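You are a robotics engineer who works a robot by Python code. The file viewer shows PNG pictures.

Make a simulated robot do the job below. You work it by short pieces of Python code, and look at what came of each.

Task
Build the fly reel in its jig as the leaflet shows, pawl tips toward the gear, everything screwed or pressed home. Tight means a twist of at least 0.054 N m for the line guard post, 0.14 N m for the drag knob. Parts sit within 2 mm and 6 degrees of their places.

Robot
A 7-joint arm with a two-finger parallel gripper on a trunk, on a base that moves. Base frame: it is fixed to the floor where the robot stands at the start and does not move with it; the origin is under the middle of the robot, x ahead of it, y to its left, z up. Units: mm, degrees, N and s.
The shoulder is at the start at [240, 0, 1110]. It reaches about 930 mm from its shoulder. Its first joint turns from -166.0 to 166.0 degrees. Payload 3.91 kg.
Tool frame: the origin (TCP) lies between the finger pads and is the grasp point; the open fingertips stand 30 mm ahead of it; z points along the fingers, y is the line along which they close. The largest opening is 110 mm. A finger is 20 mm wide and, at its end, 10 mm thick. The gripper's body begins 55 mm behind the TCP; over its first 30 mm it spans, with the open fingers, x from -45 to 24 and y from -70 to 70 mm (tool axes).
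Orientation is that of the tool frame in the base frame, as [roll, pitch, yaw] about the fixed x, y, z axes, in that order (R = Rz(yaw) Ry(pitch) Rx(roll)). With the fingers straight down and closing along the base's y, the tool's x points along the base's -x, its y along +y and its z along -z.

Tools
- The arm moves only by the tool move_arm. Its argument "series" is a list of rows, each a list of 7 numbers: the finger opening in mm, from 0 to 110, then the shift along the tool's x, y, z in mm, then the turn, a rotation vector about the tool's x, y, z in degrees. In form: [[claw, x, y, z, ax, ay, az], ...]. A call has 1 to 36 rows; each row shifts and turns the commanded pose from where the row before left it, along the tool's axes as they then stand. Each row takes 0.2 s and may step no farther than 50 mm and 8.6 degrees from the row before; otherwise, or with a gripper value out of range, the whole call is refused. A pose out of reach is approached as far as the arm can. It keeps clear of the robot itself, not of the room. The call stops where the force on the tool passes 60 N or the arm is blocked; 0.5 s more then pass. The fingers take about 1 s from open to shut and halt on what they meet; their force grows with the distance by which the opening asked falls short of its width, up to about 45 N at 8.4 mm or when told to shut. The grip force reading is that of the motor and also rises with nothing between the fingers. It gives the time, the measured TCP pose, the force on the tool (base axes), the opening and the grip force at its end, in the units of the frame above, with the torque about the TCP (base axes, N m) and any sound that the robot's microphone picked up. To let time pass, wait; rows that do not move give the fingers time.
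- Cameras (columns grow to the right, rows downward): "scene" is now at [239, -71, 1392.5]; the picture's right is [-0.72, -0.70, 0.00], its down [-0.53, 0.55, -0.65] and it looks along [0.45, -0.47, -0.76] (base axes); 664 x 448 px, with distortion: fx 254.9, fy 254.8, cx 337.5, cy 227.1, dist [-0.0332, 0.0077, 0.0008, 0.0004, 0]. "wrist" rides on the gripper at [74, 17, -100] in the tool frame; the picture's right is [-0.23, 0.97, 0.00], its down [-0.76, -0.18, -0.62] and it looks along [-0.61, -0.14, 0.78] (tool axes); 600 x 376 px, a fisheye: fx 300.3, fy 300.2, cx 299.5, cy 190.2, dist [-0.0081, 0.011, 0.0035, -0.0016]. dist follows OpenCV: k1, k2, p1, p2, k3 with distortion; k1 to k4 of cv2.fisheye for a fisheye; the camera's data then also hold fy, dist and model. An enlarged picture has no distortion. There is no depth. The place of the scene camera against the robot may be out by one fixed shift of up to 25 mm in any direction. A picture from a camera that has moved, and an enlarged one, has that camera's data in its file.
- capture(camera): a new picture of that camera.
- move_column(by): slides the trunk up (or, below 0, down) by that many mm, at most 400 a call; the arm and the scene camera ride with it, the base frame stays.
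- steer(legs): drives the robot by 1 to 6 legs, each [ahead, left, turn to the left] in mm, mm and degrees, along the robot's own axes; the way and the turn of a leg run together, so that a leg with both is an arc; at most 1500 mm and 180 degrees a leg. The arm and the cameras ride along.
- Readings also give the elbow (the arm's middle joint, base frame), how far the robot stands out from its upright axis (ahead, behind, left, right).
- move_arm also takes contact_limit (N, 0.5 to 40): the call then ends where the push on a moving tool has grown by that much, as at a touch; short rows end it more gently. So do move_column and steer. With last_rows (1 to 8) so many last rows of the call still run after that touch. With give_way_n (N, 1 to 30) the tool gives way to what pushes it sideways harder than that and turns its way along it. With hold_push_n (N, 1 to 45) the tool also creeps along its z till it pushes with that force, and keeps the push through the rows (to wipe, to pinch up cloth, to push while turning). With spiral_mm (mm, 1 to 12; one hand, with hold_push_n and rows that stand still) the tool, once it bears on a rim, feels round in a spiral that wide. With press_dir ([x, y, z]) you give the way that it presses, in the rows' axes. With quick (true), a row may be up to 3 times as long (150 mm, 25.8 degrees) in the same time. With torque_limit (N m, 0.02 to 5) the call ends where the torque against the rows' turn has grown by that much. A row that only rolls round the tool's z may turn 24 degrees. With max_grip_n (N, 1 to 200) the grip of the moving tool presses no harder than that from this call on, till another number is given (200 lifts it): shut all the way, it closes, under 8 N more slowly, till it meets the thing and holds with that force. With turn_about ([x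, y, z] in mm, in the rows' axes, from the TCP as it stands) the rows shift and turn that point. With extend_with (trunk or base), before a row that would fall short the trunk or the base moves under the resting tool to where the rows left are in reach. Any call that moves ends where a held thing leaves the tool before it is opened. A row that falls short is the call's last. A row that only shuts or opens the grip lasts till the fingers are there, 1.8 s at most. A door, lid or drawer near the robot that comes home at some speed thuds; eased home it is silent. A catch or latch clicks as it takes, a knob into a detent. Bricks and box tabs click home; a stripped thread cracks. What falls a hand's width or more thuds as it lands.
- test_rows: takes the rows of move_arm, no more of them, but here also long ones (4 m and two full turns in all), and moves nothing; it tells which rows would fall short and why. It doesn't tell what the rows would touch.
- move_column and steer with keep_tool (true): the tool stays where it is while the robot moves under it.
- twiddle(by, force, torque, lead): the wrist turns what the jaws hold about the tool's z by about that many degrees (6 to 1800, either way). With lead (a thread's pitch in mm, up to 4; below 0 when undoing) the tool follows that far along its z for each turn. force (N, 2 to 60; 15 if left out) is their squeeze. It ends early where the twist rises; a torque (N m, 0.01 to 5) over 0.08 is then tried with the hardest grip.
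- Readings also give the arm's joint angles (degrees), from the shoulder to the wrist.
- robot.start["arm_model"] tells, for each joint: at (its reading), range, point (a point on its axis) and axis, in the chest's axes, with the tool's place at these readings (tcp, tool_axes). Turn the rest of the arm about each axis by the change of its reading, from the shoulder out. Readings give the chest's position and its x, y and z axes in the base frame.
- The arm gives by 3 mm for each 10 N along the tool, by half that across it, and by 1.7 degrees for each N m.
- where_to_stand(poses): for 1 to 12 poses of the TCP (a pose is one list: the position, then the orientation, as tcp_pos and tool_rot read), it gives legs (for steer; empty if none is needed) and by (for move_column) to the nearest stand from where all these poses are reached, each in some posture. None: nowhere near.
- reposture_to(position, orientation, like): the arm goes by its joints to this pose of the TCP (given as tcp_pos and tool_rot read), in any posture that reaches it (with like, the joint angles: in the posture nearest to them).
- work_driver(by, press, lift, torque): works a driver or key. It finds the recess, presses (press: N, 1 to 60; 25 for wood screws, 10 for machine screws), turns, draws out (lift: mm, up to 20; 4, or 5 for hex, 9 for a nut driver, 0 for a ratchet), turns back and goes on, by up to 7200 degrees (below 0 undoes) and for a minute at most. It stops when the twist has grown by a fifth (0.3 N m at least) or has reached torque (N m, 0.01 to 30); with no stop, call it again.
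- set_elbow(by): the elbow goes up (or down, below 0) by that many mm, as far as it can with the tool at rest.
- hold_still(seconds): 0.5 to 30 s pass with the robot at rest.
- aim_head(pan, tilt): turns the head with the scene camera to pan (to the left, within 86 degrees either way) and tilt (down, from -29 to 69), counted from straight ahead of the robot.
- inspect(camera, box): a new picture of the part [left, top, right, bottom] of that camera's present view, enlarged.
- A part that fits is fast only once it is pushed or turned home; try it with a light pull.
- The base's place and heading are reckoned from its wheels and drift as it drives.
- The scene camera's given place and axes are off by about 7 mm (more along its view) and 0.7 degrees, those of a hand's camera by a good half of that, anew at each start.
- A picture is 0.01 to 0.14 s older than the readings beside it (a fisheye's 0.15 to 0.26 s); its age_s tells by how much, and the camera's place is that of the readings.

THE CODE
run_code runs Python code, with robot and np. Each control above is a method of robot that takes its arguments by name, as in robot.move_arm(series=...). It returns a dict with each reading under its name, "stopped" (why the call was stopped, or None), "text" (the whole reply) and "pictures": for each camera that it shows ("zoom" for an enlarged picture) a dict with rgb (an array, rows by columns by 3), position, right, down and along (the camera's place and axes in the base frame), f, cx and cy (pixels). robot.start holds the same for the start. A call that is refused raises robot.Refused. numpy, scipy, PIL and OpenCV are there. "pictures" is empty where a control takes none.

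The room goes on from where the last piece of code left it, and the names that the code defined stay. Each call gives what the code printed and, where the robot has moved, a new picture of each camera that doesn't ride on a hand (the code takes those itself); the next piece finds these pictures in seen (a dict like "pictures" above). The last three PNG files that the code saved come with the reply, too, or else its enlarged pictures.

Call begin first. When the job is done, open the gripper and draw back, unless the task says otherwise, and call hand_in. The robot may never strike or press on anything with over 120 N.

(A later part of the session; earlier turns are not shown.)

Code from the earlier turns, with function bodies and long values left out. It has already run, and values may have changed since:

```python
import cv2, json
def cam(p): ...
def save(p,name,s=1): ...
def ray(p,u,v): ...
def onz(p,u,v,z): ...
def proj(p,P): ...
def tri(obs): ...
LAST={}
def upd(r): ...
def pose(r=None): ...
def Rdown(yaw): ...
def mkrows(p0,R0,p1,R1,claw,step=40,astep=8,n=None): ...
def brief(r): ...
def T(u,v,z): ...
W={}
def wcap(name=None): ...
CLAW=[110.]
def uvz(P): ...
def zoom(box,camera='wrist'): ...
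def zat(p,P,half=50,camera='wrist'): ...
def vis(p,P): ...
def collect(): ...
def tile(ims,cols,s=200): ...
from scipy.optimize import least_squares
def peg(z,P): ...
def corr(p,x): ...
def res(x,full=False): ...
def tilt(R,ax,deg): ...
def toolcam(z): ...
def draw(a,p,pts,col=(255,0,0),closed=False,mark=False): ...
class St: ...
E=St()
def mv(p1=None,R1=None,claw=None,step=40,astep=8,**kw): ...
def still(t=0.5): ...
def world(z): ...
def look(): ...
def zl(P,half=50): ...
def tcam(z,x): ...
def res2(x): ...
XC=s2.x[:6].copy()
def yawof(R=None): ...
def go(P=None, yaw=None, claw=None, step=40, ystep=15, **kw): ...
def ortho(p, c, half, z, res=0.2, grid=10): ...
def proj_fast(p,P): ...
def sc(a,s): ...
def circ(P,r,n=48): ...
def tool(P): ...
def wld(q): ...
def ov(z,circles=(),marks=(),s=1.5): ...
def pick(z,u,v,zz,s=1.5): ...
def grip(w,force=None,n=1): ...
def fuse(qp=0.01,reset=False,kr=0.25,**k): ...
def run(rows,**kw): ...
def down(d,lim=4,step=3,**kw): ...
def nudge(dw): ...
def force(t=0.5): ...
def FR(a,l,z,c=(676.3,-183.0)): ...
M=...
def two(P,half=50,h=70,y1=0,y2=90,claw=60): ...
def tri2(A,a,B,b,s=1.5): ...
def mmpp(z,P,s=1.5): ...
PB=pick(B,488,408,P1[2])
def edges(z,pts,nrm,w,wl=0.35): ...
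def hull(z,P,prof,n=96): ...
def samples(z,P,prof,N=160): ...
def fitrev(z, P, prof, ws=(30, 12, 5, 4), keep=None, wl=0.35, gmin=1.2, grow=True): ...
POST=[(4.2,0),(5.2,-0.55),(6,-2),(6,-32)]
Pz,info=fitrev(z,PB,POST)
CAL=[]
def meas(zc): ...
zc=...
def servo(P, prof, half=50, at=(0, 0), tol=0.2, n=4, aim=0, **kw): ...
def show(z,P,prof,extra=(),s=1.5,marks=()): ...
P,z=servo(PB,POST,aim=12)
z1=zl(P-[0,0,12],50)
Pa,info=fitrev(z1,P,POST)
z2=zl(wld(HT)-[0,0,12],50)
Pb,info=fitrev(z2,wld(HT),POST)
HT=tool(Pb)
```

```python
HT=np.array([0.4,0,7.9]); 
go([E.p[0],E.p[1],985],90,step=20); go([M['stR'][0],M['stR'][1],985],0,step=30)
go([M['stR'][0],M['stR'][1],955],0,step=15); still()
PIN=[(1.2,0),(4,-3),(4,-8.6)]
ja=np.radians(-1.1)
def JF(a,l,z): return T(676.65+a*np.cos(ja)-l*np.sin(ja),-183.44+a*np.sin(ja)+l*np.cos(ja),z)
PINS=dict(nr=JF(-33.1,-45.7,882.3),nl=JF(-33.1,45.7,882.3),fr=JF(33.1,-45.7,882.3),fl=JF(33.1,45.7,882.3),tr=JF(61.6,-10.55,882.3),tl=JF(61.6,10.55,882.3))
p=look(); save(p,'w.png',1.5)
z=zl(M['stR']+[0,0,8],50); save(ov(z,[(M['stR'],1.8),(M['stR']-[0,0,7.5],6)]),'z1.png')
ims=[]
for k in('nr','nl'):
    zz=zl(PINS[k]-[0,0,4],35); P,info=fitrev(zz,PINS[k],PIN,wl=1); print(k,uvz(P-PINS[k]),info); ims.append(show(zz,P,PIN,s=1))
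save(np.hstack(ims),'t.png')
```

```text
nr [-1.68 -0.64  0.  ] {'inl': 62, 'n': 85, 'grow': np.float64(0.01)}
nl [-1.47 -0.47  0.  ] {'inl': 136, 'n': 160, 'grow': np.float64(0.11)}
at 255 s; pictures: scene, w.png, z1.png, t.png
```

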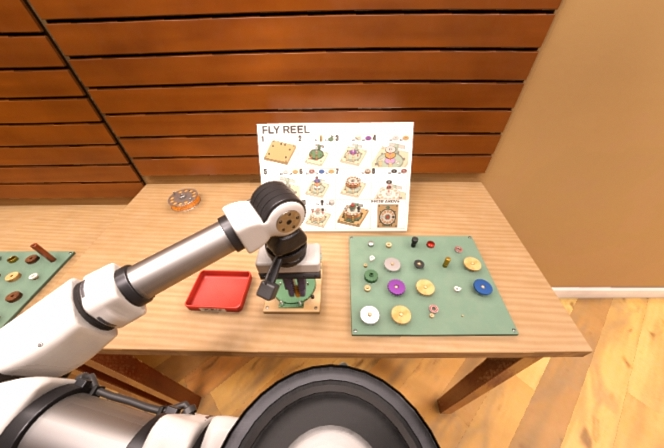

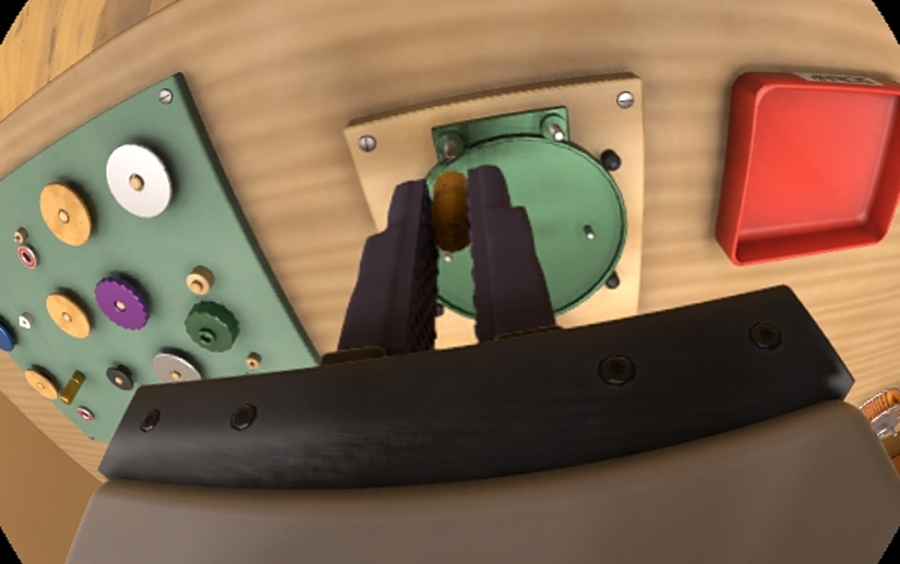

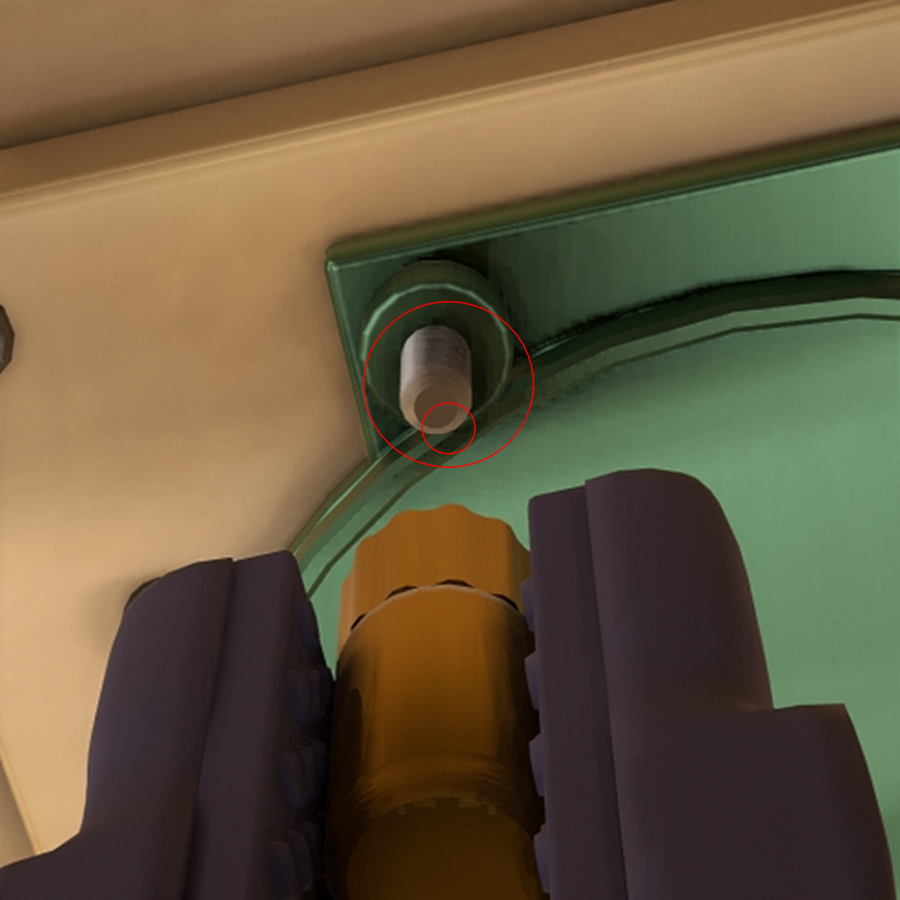

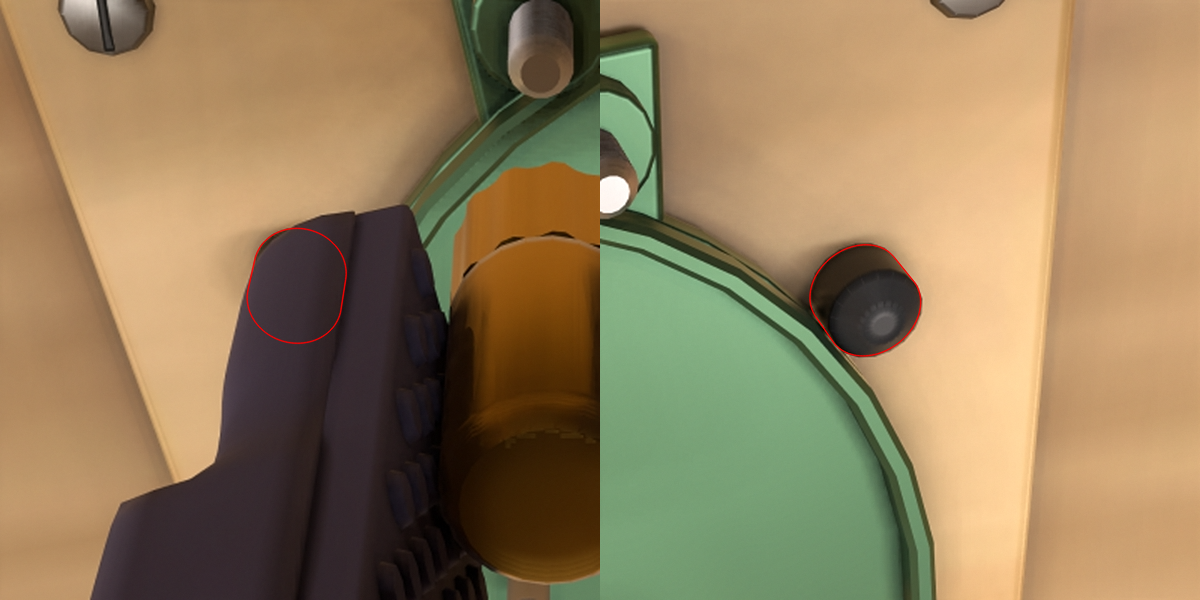

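```python
# refine the jig model (pins, screws) from the two empty-jig views first
SCR=[(4.0,0)]
REF={k:(v,PIN) for k,v in PINS.items()}
for k,(a,l) in dict(snr=(-58.8,-54.8),snl=(-58.8,54.8),sfl=(71,54.8),sfr=(71,-54.8)).items(): REF[k]=(JF(a,l,873.5),SCR)
for nm in('j1','j2'):
    for k,(P,pr) in REF.items():
        uv=proj_fast(W[nm],P[None])[0]
        if uv.min()<15 or uv.max()>585: continue
        Q,info=fitrev(W[nm],P,pr,ws=(10,5,3,3),wl=1); print(nm,k,uvz(Q-P)[:2],info)
def visible(P,r=5):
    q=toolcam(W['a']); t=tool(P); u,v=proj(q,t)[0]
    if not(35<u<565 and 16<v<248-(u-100)*0.135-10): return False
    c=q['position']; w=LAST['gripper_width']/2
    for s in np.linspace(0.3,1,40):
        x=c+(t-c)*s; rr=r*s
        th=10 if x[2]>16 else 16
        if x[2]<30+rr and abs(x[0])<10+rr and abs(x[1])<w+th+rr and (abs(x[1])>w-rr or w<25): return False
    return True
def locate(apply=True,keys=None,verbose=True,fixz=False,maxn=6):
    obs=[]
    for k,(P,pr) in REF.items():
        if (keys and k not in keys) or not visible(P) or len(obs)>=maxn: continue
        z=zl(P-[0,0,4 if pr is PIN else 0],30); Q,info=fitrev(z,P,pr,ws=(45,16,6,4),wl=1)
        if info['inl']>95 and abs(info['grow'])<0.35:
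            o=np.array([0,0,-5. if pr is PIN else 0]); obs.append((k,P+o,Q+o,z['position']))
    if not obs: print('no refs'); return None
    A=np.zeros((3,3));b=np.zeros(3)
    for k,P,Q,c in obs:
        d=(Q-c)/np.linalg.norm(Q-c); Mx=np.eye(3)-np.outer(d,d); A+=Mx/0.15**2; b+=Mx@(Q-P)/0.15**2
    A[2,2]+=1/(0.01 if fixz else 0.6)**2
    off=np.linalg.solve(A,b)
    if verbose: print('  locate',uvz(off),[(k,round(float(np.linalg.norm(np.cross(P+off-c,(Q-c)/np.linalg.norm(Q-c)))),2)) for k,P,Q,c in obs])
    if apply: E.p=E.p-off; E.vp=0.02
    return off
locate()
z=zl(M['stR']+[0,0,8],50); print(uvz(pick(z,435,408,890.5)))
z=zl(FR(-52,0,888),50); save(ov(z,[(M['stR'],1.5),(M['stL'],1.5),(M['stR']-[0,0,8],5.3),(M['stL']-[0,0,8],5.3)]),'z1.png')
```

```text
j1 nr [ 0.25 -0.54] {'inl': 160, 'n': 160, 'grow': np.float64(-0.06)}
j1 nl [-0.07 -0.02] {'inl': 160, 'n': 160, 'grow': np.float64(-0.03)}
j1 fr [ 0.89 -0.39] {'inl': 160, 'n': 160, 'grow': np.float64(-0.04)}
j1 fl [0.44 0.15] {'inl': 160, 'n': 160, 'grow': np.float64(-0.03)}
j1 tr [0.79 0.03] {'inl': 160, 'n': 160, 'grow': np.float64(-0.05)}
j1 tl [ 0.69 -0.06] {'inl': 160, 'n': 160, 'grow': np.float64(-0.03)}
j1 snr [ 0.42 -0.3 ] {'inl': 157, 'n': 160, 'grow': np.float64(-0.28)}
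j1 snl [ 0.   -0.18] {'inl': 152, 'n': 160, 'grow': np.float64(-0.14)}
j1 sfl [0.44 0.29] {'inl': 158, 'n': 160, 'grow': np.float64(-0.36)}
j1 sfr [ 1.  -0.4] {'inl': 152, 'n': 160, 'grow': np.float64(-0.33)}
j2 nr [-0.83 -0.15] {'inl': 160, 'n': 160, 'grow': np.float64(-0.02)}
j2 nl [-0.43  0.31] {'inl': 160, 'n': 160, 'grow': np.float64(-0.01)}
j2 fr [-0.25 -0.38] {'inl': 160, 'n': 160, 'grow': np.float64(-0.04)}
j2 fl [0.07 0.18] {'inl': 160, 'n': 160, 'grow': np.float64(-0.02)}
j2 tr [-0.01 -0.11] {'inl': 160, 'n': 160, 'grow': np.float64(-0.06)}
j2 tl [ 0.07 -0.21] {'inl': 160, 'n': 160, 'grow': np.float64(-0.04)}
j2 snr [-1.23 -0.11] {'inl': 145, 'n': 160, 'grow': np.float64(-0.44)}
j2 snl [-0.58  0.36] {'inl': 160, 'n': 160, 'grow': np.float64(-0.39)}
  locate [-1.55 -0.53  0.62] [('nl', 0.18), ('fl', 0.29), ('snr', 0.14)]
[ 621.76 -203.37  890.5 ]
at 255 s; pictures: z1.png
```

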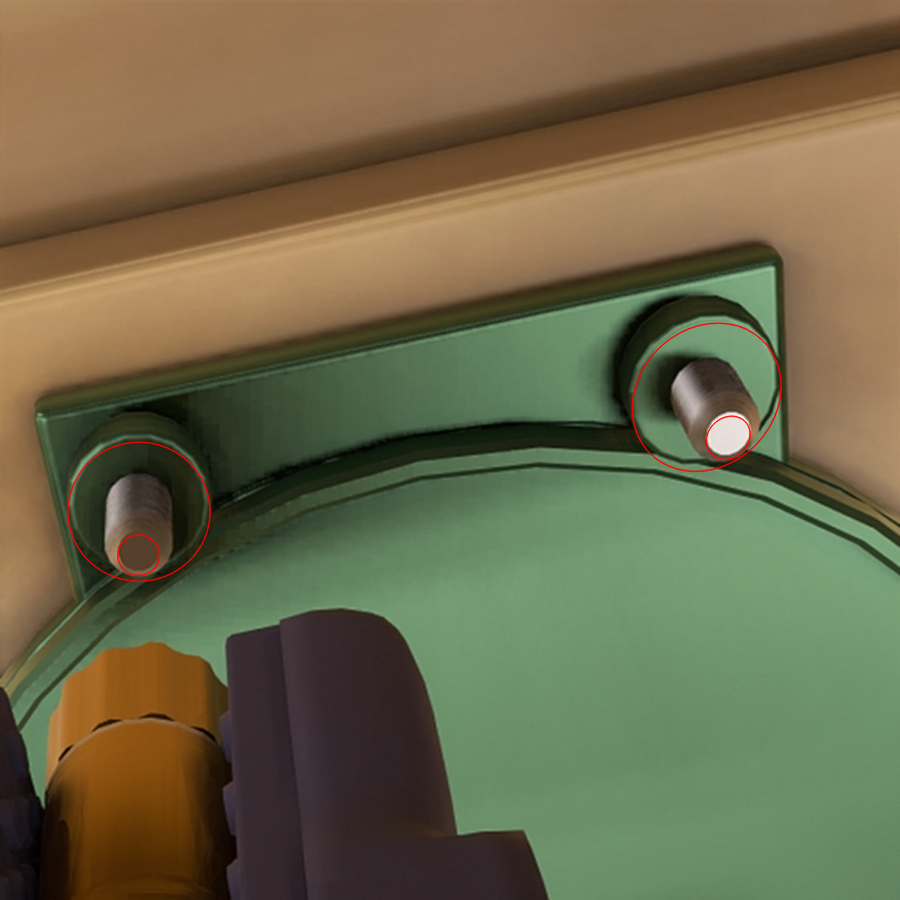

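```python
def shift(dw):
    v=E.R.T@np.array(dw,float); c=CLAW[0]
    if np.linalg.norm(v)<1.5:
        return run([[c,float(v[0]),float(v[1]),float(v[2]-1.5),0,0,0],[c,0,0,1.5,0,0,0]])
    return run([[c,*map(float,v),0,0,0]])
def align(target,ht,gap,tol=0.2,n=4,**kw):
    # put tool point ht (on the held part) gap mm above target, by the jig's marks
    for i in range(n):
        e=np.array(target)+[0,0,gap]-wld(ht)
        if i and np.linalg.norm(e[:2])<tol and abs(e[2])<1: break
        if np.linalg.norm(e)>6: go(E.p+e,step=8)
        else: shift(e)
        still(); locate(**kw)
    e=np.array(target)+[0,0,gap]-wld(ht); print('align err',uvz(e)); return e
HB=np.array([0.4,0,39.9])
align(M['stR'],HB,3)
z=zl(FR(-52,0,888),50); save(ov(z,[(M['stR'],1.5),(M['stL'],1.5),(M['stR']-[0,0,8],5.3),(wld(HB),6,(0,0,255))]),'z1.png')
zs=E.p[2]
r=down(10,3,1); brief(r); print('bottom z',wld(HB)[2],force())
z=zl(FR(-52,0,888),50); save(z,'z2.png',1.5)
```

```text
locate [0.24 0.41 0.1 ] [('nl', 0.02), ('snr', 0.02)]
  locate [ 0.1   0.32 -0.28] [('nl', 0.03), ('snr', 0.03)]
  locate [-0.03 -0.77 -0.  ] [('nl', 0.0)]
  locate [ 0.08  0.37 -0.22] [('nl', 0.04), ('snr', 0.03)]
align err [ 0.11  0.37 -0.3 ]
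{'time_s': 262.1, 'tcp_pos': [486.4, -440.0, 928.4], 'tool_rot': [-180.0, -0.1, 156.0], 'contact_force': [0.4, 0.5, 0.6], 'torque': [0.0, 0.01, -0.03], 'gripper_width': 11.8, 'finger_force': 23.3, 'stopped': "stopped in row 8: the force on the tool changed by as much as was asked; the commanded pose now lies on the row's line, as far along as the tool got"}
    ["joints allow a turn about the tool's z of: [40.0, -300.0]", "stopped in row 8: the force on the tool changed by as much as was asked; the commanded pose now lies on the row's line, as far along as the tool got"]
bottom z 888.50020288305 [ 0.01 -0.12 -0.02]
at 263 s; pictures: scene, z1.png, z2.png
```

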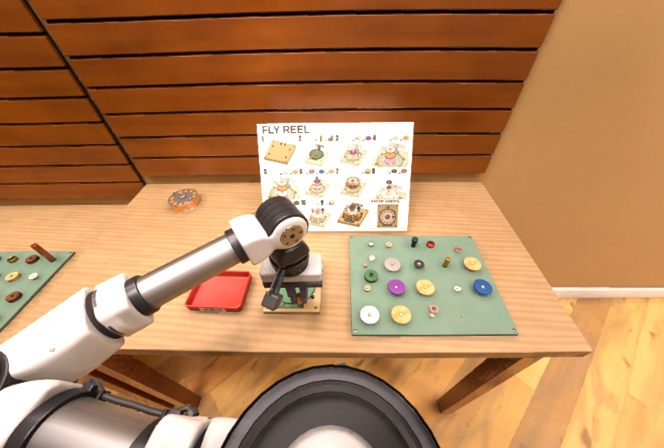

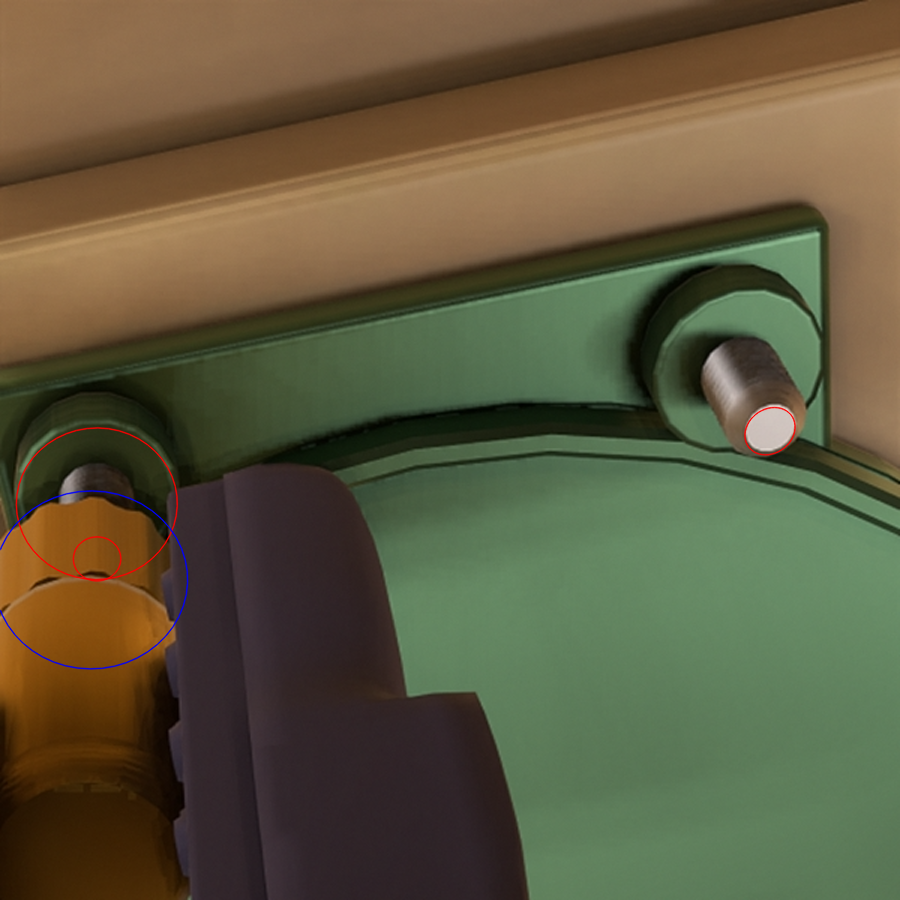

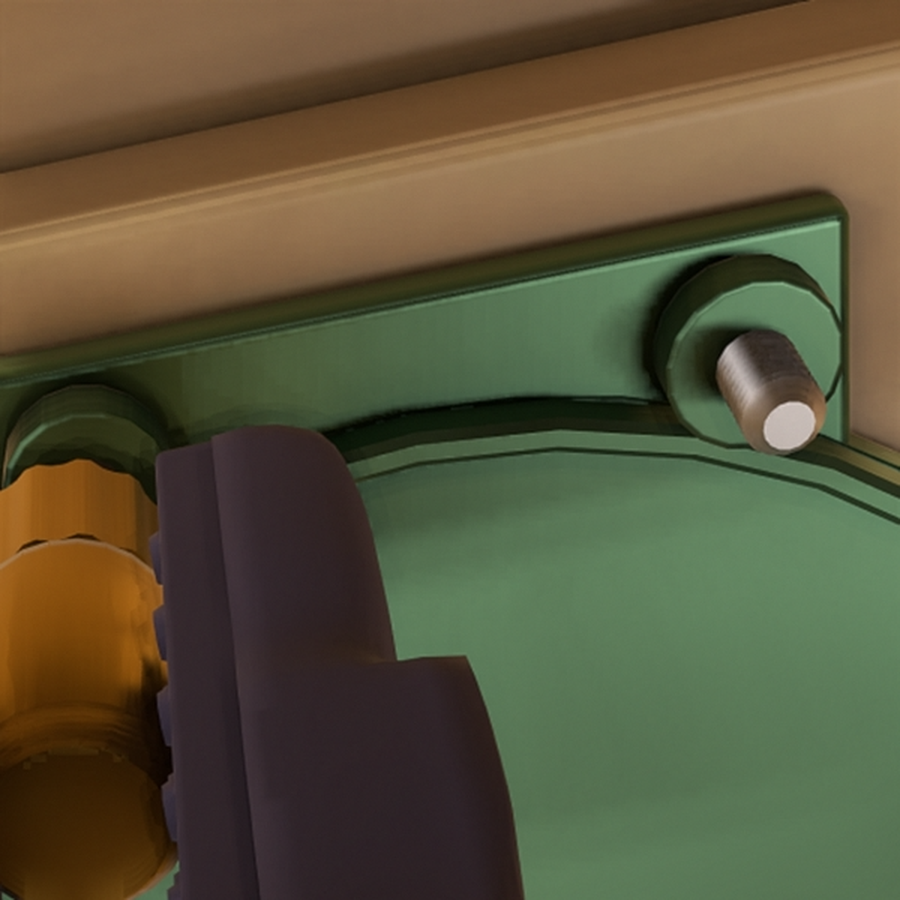

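```python
def roll(deg,step=15,dz=0,**kw):
    n=int(np.ceil(abs(deg)/step)); y0=E.yaw
    r=run([[CLAW[0],0,0,dz/n,0,0,deg/n]]*n,**kw)
    y=yawof(); E.yaw=y+360*round((y0-deg-y)/360) if not r['stopped'] else y+360*round((y0-deg/2-y)/360)
    return r
r=roll(-270); brief(r); still(); locate(); print('bottom z',uvz(wld(HB)),force(),E.yaw,LAST['joint angles'])
r=roll(285,hold_push_n=3,torque_limit=0.08); brief(r); still(); locate(); print('bottom z',uvz(wld(HB)),force(),E.yaw)
z=zl(M['stR']+[0,0,3],50); save(z,'z2.png',1.5)
```

```text
{'time_s': 266.7, 'tcp_pos': [486.7, -440.8, 929.0], 'tool_rot': [179.8, 0.1, 65.9], 'contact_force': [-0.6, 0.2, -1.0], 'torque': [0.0, 0.03, 0.02], 'gripper_width': 11.8, 'finger_force': 23.7, 'stopped': None}
    ["joints allow a turn about the tool's z of: [310.0, -30.0]"]
  locate [-0.38  0.89 -0.36] [('fr', 0.39), ('tl', 0.14), ('sfr', 0.26)]
bottom z [ 624.41 -203.87  889.15] [-0.24  0.08 -0.03] 270.0239061409701 [-86.3, 97.3, 87.1, 141.2, 83.2, 86.0, -144.6]
{'time_s': 272.0, 'tcp_pos': [485.8, -441.3, 924.3], 'tool_rot': [-179.8, 0.1, 140.6], 'contact_force': [0.1, -1.0, 0.0], 'torque': [0.01, -0.01, 0.03], 'gripper_width': 11.8, 'finger_force': 23.6, 'stopped': None}
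    ["joints allow a turn about the tool's z of: [30.0, -310.0]"]
  locate [ 0.03 -0.21  1.63] [('nl', 0.17), ('snr', 0.19)]
bottom z [ 623.26 -204.24  882.77] [0.21 0.08 0.15] -15.138058995721721
at 273 s; pictures: scene, z2.png
```

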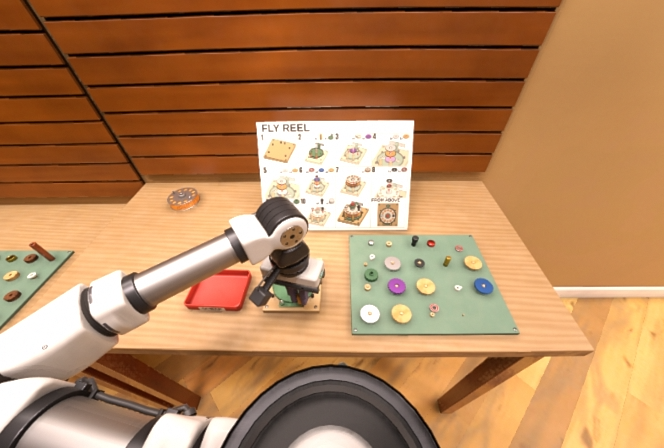

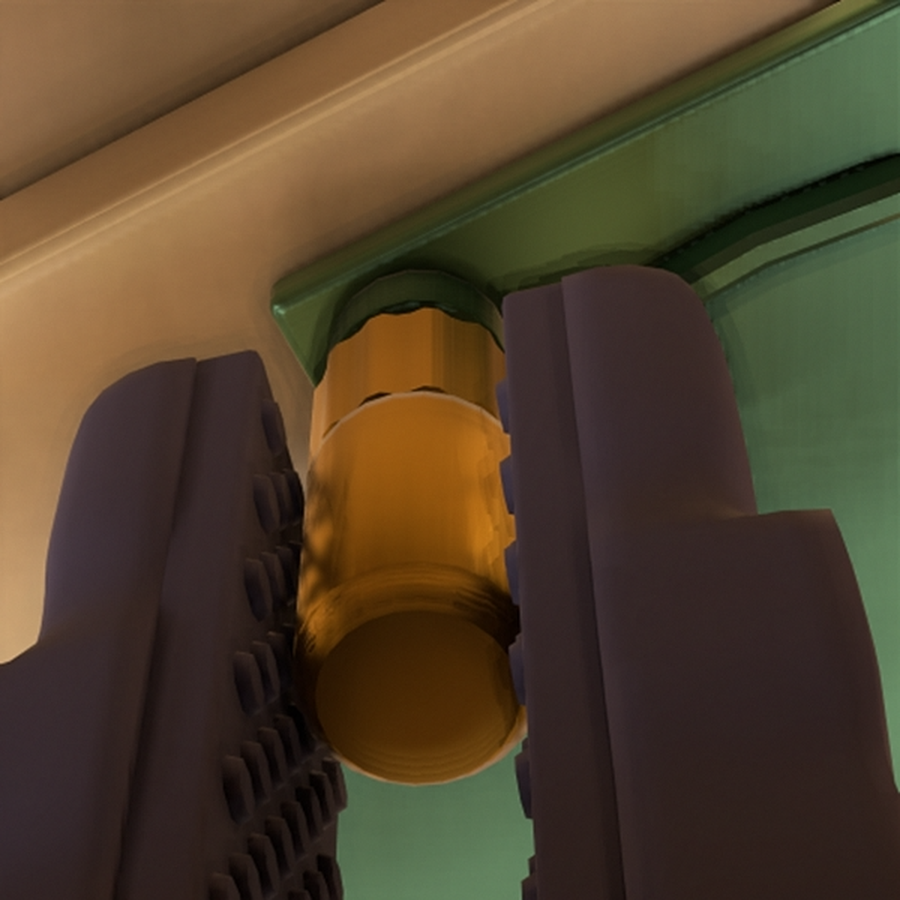

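```python
def sync():
    fuse(reset=True,kr=1); CLAW[0]=LAST['gripper_width']; E.yaw=yawof()
    # unwrap by joint 7 (it falls as yaw rises)
    est=125-LAST['joint angles'][6]; E.yaw+=360*round((est-E.yaw)/360)
r=upd(robot.twiddle(by=540,force=15,torque=0.075,lead=0.8)); print(r['text']); sync(); print(E.yaw)
still(); locate(); print(uvz(E.p))
z=zl(M['stR']+[0,0,8],50); save(z,'z2.png',1.5)
```

```text
time_s: 307.6
tcp_pos: [486.8, -440.2, 920.0]
tool_rot: [-179.4, 0.1, 140.0]
contact_force: [-0.4, -0.4, -1.3]
mean force: [-0.08, -0.07, 0.01]
torque: [-0.02, -0.02, 0.01]
gripper_width: 20.2
finger_force: 0.1
joint angles: [-86.6, 98.1, 88.7, 141.0, 83.5, 84.2, 141.7]
elbow: [379.4, -94.7, 1156.9]
trunk travel left (down, up): [-621.0, 61.0]
robot x, y, heading: [-36.3, -298.5, -24.1]
stands out: [585.0, 340.0, 425.0, 340.0]
chest position: [93.5, -354.1, 1105.2]
chest axes: [[0.9126, -0.4088, 0.0], [0.4088, 0.9126, 0.0], [0.0, 0.0, 1.0]]
head pan, tilt: [-0.1, 45.0]
fingers rolled: 540.0
strokes: 4
-15.89999999999997
  locate [-0.34 -0.65  0.  ] [('nl', 0.0)]
[ 624.45 -202.4   920.  ]
at 308 s; pictures: scene, z2.png
```

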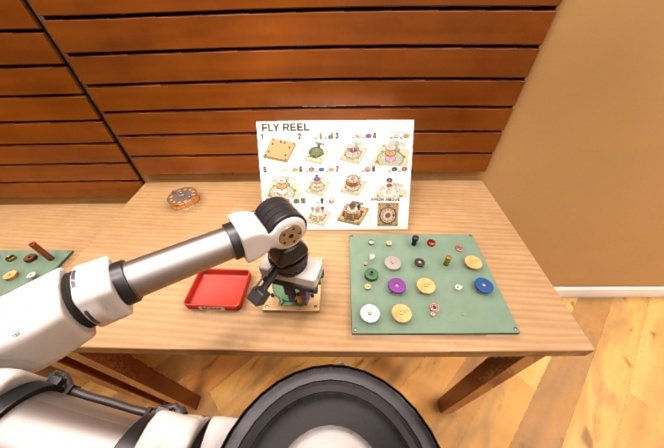

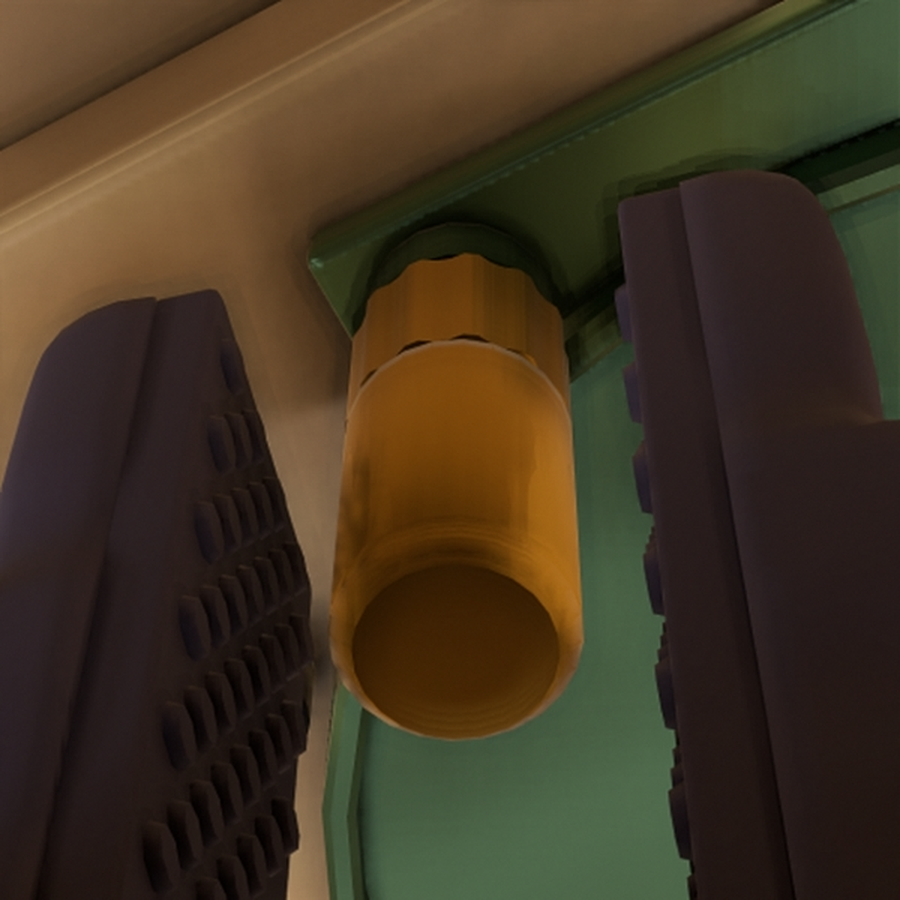

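```python
r=upd(robot.twiddle(by=540,force=15,torque=0.075,lead=0.8)); brief(r); sync(); print(E.yaw)
still(); locate(); print(uvz(E.p))
z=zl(M['stR']+[0,0,8],50); save(z,'z2.png',1.5)
```

```text
{'time_s': 344.2, 'tcp_pos': [486.5, -439.7, 918.6], 'tool_rot': [179.9, -0.4, 177.1], 'contact_force': [0.5, 0.6, -0.2], 'torque': [0.04, 0.01, 0.02], 'gripper_width': 21.0, 'finger_force': 0.0, 'stopped': 'the twist at the wrist rose to the torque asked for'}
    ['mean force: [0.05, 0.07, -0.08]', 'fingers rolled: 327.0', 'strokes: 4', 'stopped: the twist at the wrist rose to the torque asked for']
21.200000000000042
  locate [-0.82 -0.05 -0.19] [('nl', 0.06), ('snr', 0.06)]
[ 624.45 -202.67  918.79]
at 345 s; pictures: scene, z2.png
```

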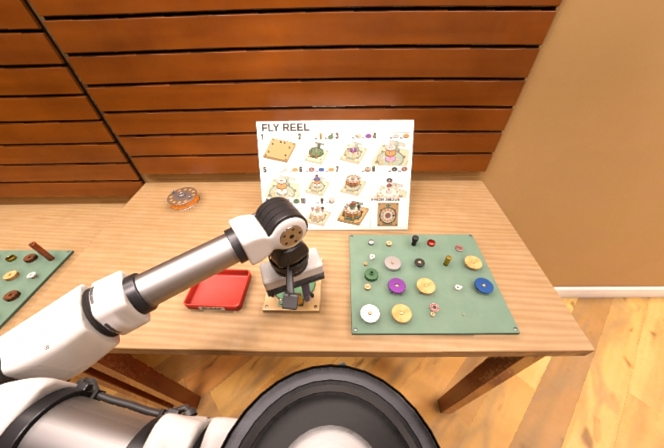

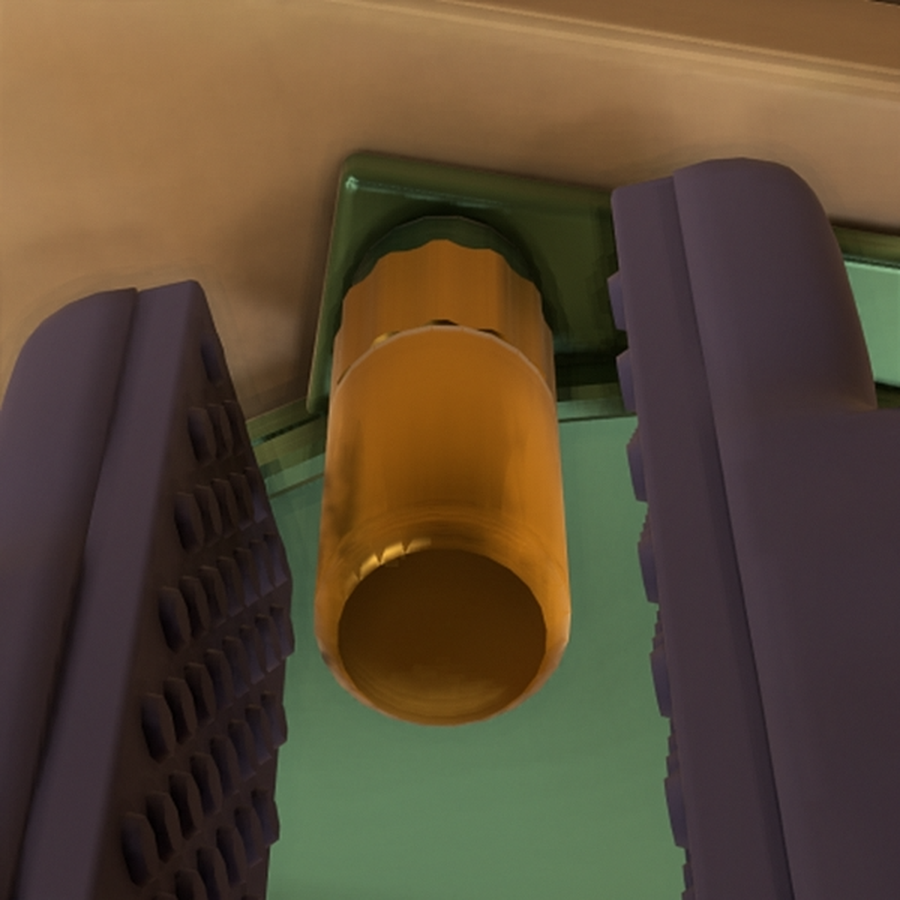

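```python
def tq(n=10):
    a=[];f=[]
    for i in range(n):
        r=still(0.5); a.append(r['torque']); f.append(r['mean force'])
    return np.mean(a,0),np.std(a,0)[2],np.mean(f,0)
P,z=servo(M['stR']+[0,0,23],POST,aim=12,n=1); print(uvz(P))
np.set_printoptions(precision=3)
t0=tq(); print('open',t0)
grip(0,25); print('shut',tq(),LAST['gripper_width'])
for i in range(6):
    roll(1.0); t=tq(8); print(i,t,LAST['tool_rot'])
    if t[0][2]-t0[0][2]>0.07: break
z=zl(M['stR']+[0,0,8],50); save(z,'z2.png',1.5)
```

```text
servo [-0.03 -0.2   5.29] {'inl': 107, 'n': 157, 'grow': np.float64(0.13)}
[ 624.52 -202.85  913.5 ]
open (array([ 0.001, -0.006,  0.006]), np.float64(0.01854723699099141), array([ 0.008, -0.089, -0.098]))
shut (array([-0.006, -0.001,  0.   ]), np.float64(0.017320508075688773), array([-0.016,  0.033,  0.015])) 11.6
0 (array([-0.001,  0.001,  0.043]), np.float64(0.019843134832984433), array([ 0.046,  0.372, -0.051])) [-179.9, -0.3, 176.3]
1 (array([-0.004, -0.003,  0.087]), np.float64(0.014790199457749042), array([ 0.275,  0.705, -0.041])) [-180.0, -0.2, 175.4]
at 366 s; pictures: scene, z2.png
```

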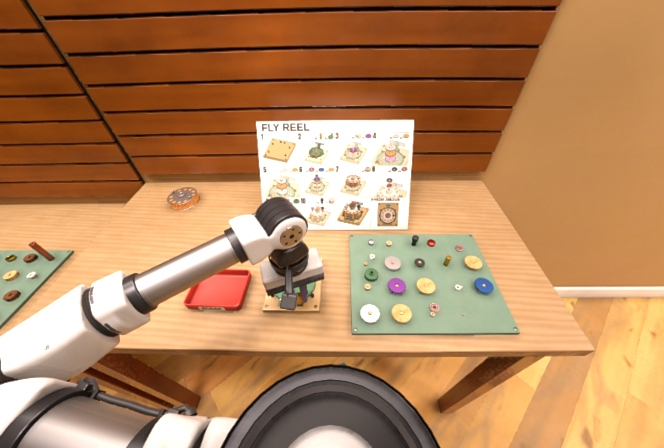

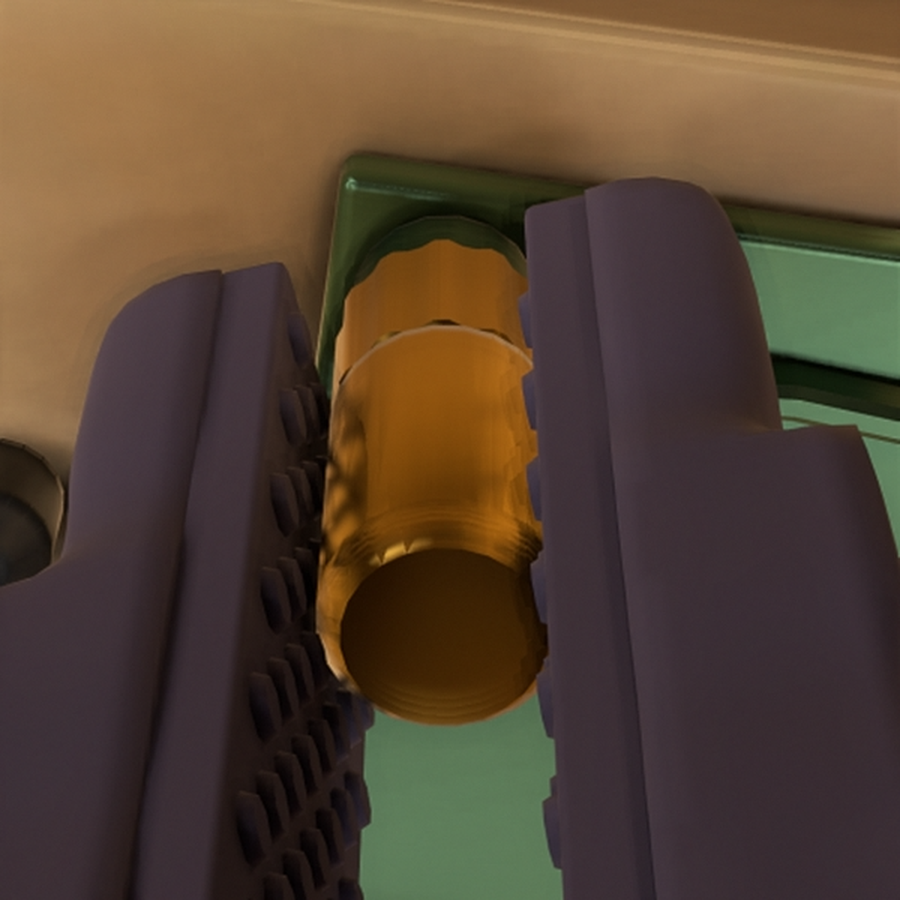

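```python
np.set_printoptions(precision=2)
roll(-1.5); grip(26); go([E.p[0],E.p[1],985],None,step=15)
P2=T(726,-562,901.5)
go([P2[0],P2[1],985],0,claw=30); go([P2[0],P2[1],950],0); still()
z=zl(P2-[0,0,12],50); P2,info=fitrev(z,P2,POST,ws=(70,30,12,5,4)); print(uvz(P2),info); save(show(z,P2,POST),'z1.png')
```

```text
[ 727.17 -561.94  901.5 ] {'inl': 120, 'n': 148, 'grow': np.float64(0.06)}
at 372 s; pictures: scene, z1.png
```

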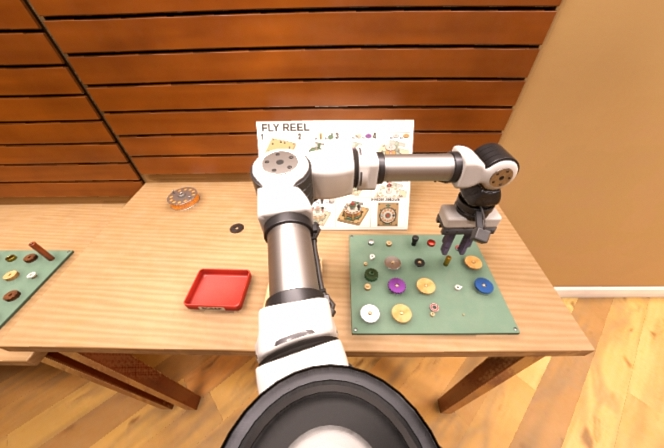

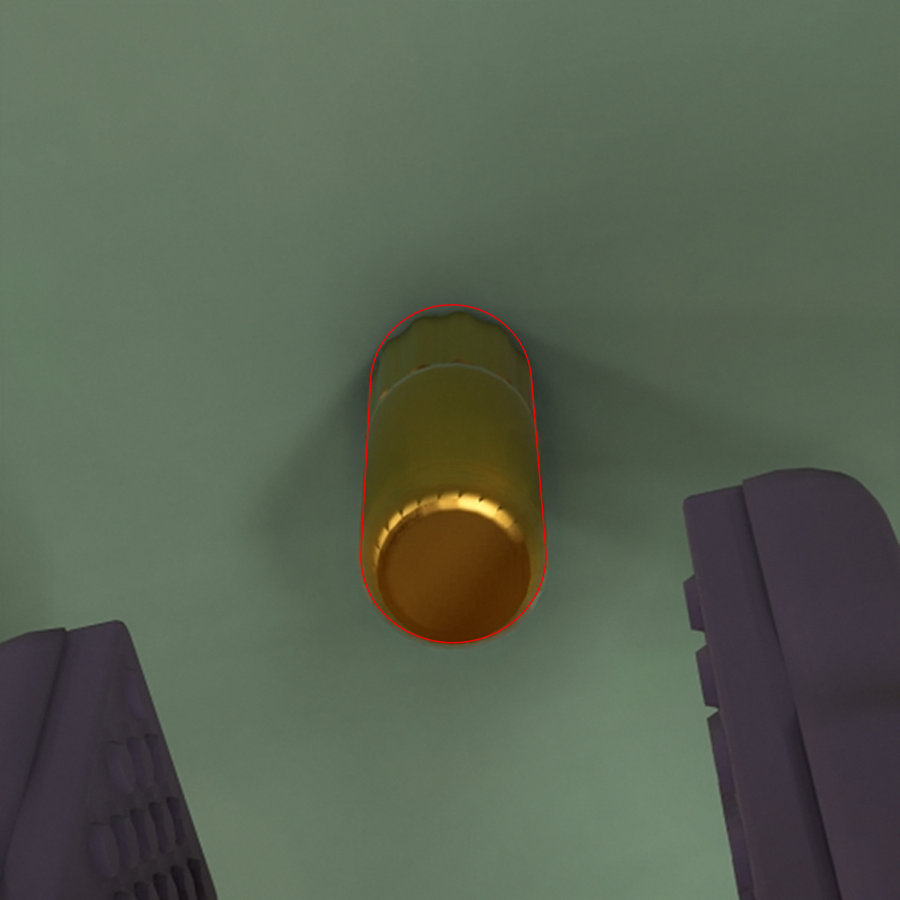

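```python
def servo(P,prof,half=50,at=(0,0),tol=0.25,n=4,aim=0,**kw):
    for i in range(n):
        still(); z=zl(np.array(P)-[0,0,aim],half); P,info=fitrev(z,P,prof,**kw); t=tool(P); e=t[:2]-at
        print('  servo',t,info)
        if np.linalg.norm(e)<tol or i==n-1 or np.linalg.norm(e)>6: break
        shift(E.R@np.array([e[0],e[1],0]))
    return P,z
go([P2[0],P2[1],911],0,claw=26,step=10)
P,z=servo(P2,POST,aim=12); HT=tool(P)
grip(16); grip(0,25); still(); brief(LAST)
go(E.p+[0,0,20],0,step=7); go([E.p[0],E.p[1],985],0,step=20); still()
z2=zl(wld(HT)-[0,0,12],50); HT[1]=0
HB=HT+[0,0,32]
go([M['stL'][0],M['stL'][1],985],0,step=30); go([M['stL'][0],M['stL'][1],955],0,step=15); still(); locate()
z=zl(FR(-52,10,888),50)
save(show(z2,wld(HT),POST) if False else show(z2,z2['E'][0]+z2['E'][1]@HT,POST),'z1.png'); save(ov(z,[(M['stL'],1.5),(M['stL']-[0,0,9],5.3),(wld(HB),6,(0,0,255))]),'z2.png')
```

```text
servo [-0.85 -0.6   9.5 ] {'inl': 109, 'n': 149, 'grow': np.float64(0.14)}
  servo [-0.18 -0.59  9.32] {'inl': 107, 'n': 149, 'grow': np.float64(0.14)}
  servo [-0.04 -0.17  9.19] {'inl': 108, 'n': 147, 'grow': np.float64(0.13)}
{'time_s': 378.6, 'tcp_pos': [435.8, -810.7, 910.1], 'tool_rot': [180.0, 0.5, 155.9], 'contact_force': [-0.3, 0.7, -0.3], 'torque': [0.0, 0.01, -0.02], 'gripper_width': 11.9, 'finger_force': 24.5, 'stopped': None}
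    ['mean force: [-0.16, -0.07, 0.01]']
  locate [ 0.07  0.16 -0.13] [('nr', 0.16), ('snr', 0.16)]
at 386 s; pictures: scene, z1.png, z2.png
```

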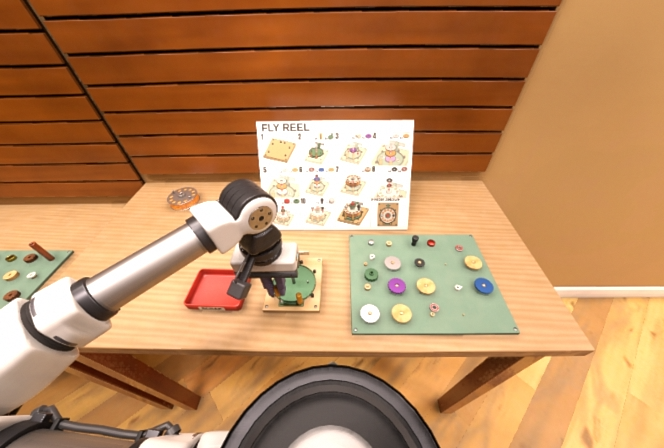

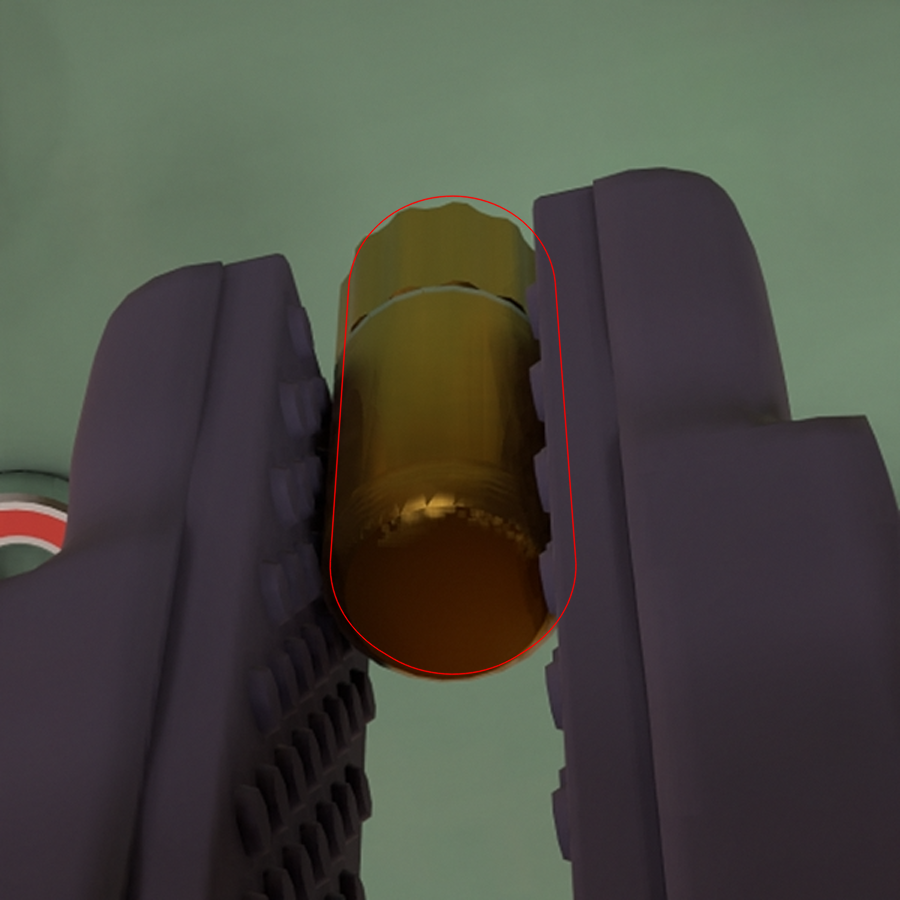

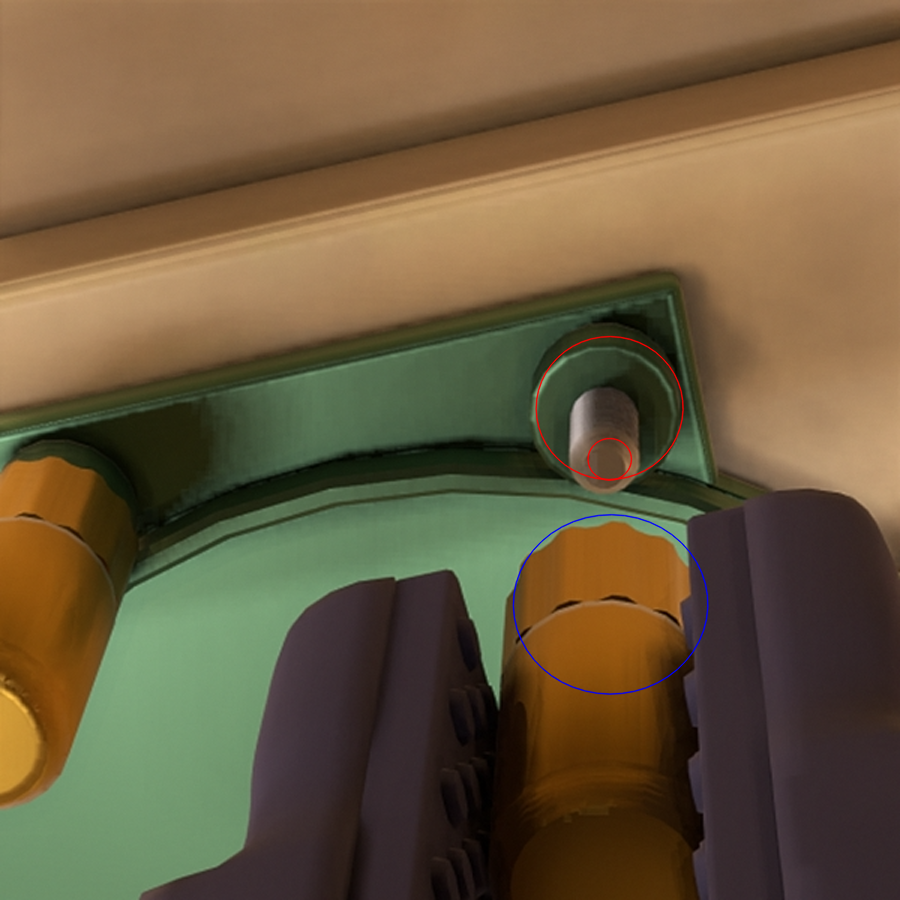

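```python
M['stL']=pick(z,604,466,890.5); print(uvz(M['stL']))
HB=np.array([-0.25,-0.35,41.2])
align(M['stL'],HB,3)
z=zl(FR(-52,10,888),50); save(ov(z,[(M['stL'],1.5),(M['stL']-[0,0,9],5.3),(wld(HB),6,(0,0,255))]),'z1.png')
r=down(13,3,1); brief(r); still(); locate(); print('bottom',uvz(wld(HB)),force())
z=zl(FR(-52,10,888),50); save(z,'z2.png',1.5)
```

```text
[ 624.8  -161.38  890.5 ]
  locate [-0.74 -0.63  0.  ] [('snr', 0.0)]
  locate [0.3  0.06 0.  ] [('snr', 0.0)]
  locate [-0.74 -0.82 -0.15] [('nr', 0.12), ('snr', 0.12)]
no refs
align err [ 0.02  0.03 -0.08]
{'time_s': 392.7, 'tcp_pos': [503.1, -401.7, 929.9], 'tool_rot': [-179.9, 0.0, 155.9], 'contact_force': [-0.9, -0.7, 0.1], 'torque': [0.0, -0.02, -0.01], 'gripper_width': 11.9, 'finger_force': 24.2, 'stopped': "stopped in row 7: the force on the tool changed by as much as was asked; the commanded pose now lies on the row's line, as far along as the tool got"}
    ["joints allow a turn about the tool's z of: [40.0, -300.0]", "stopped in row 7: the force on the tool changed by as much as was asked; the commanded pose now lies on the row's line, as far along as the tool got"]
  locate [0.32 0.61 0.  ] [('snr', 0.0)]
bottom [ 624.46 -162.02  888.7 ] [ 0.21  0.26 -0.21]
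at 394 s; pictures: scene, z1.png, z2.png
```

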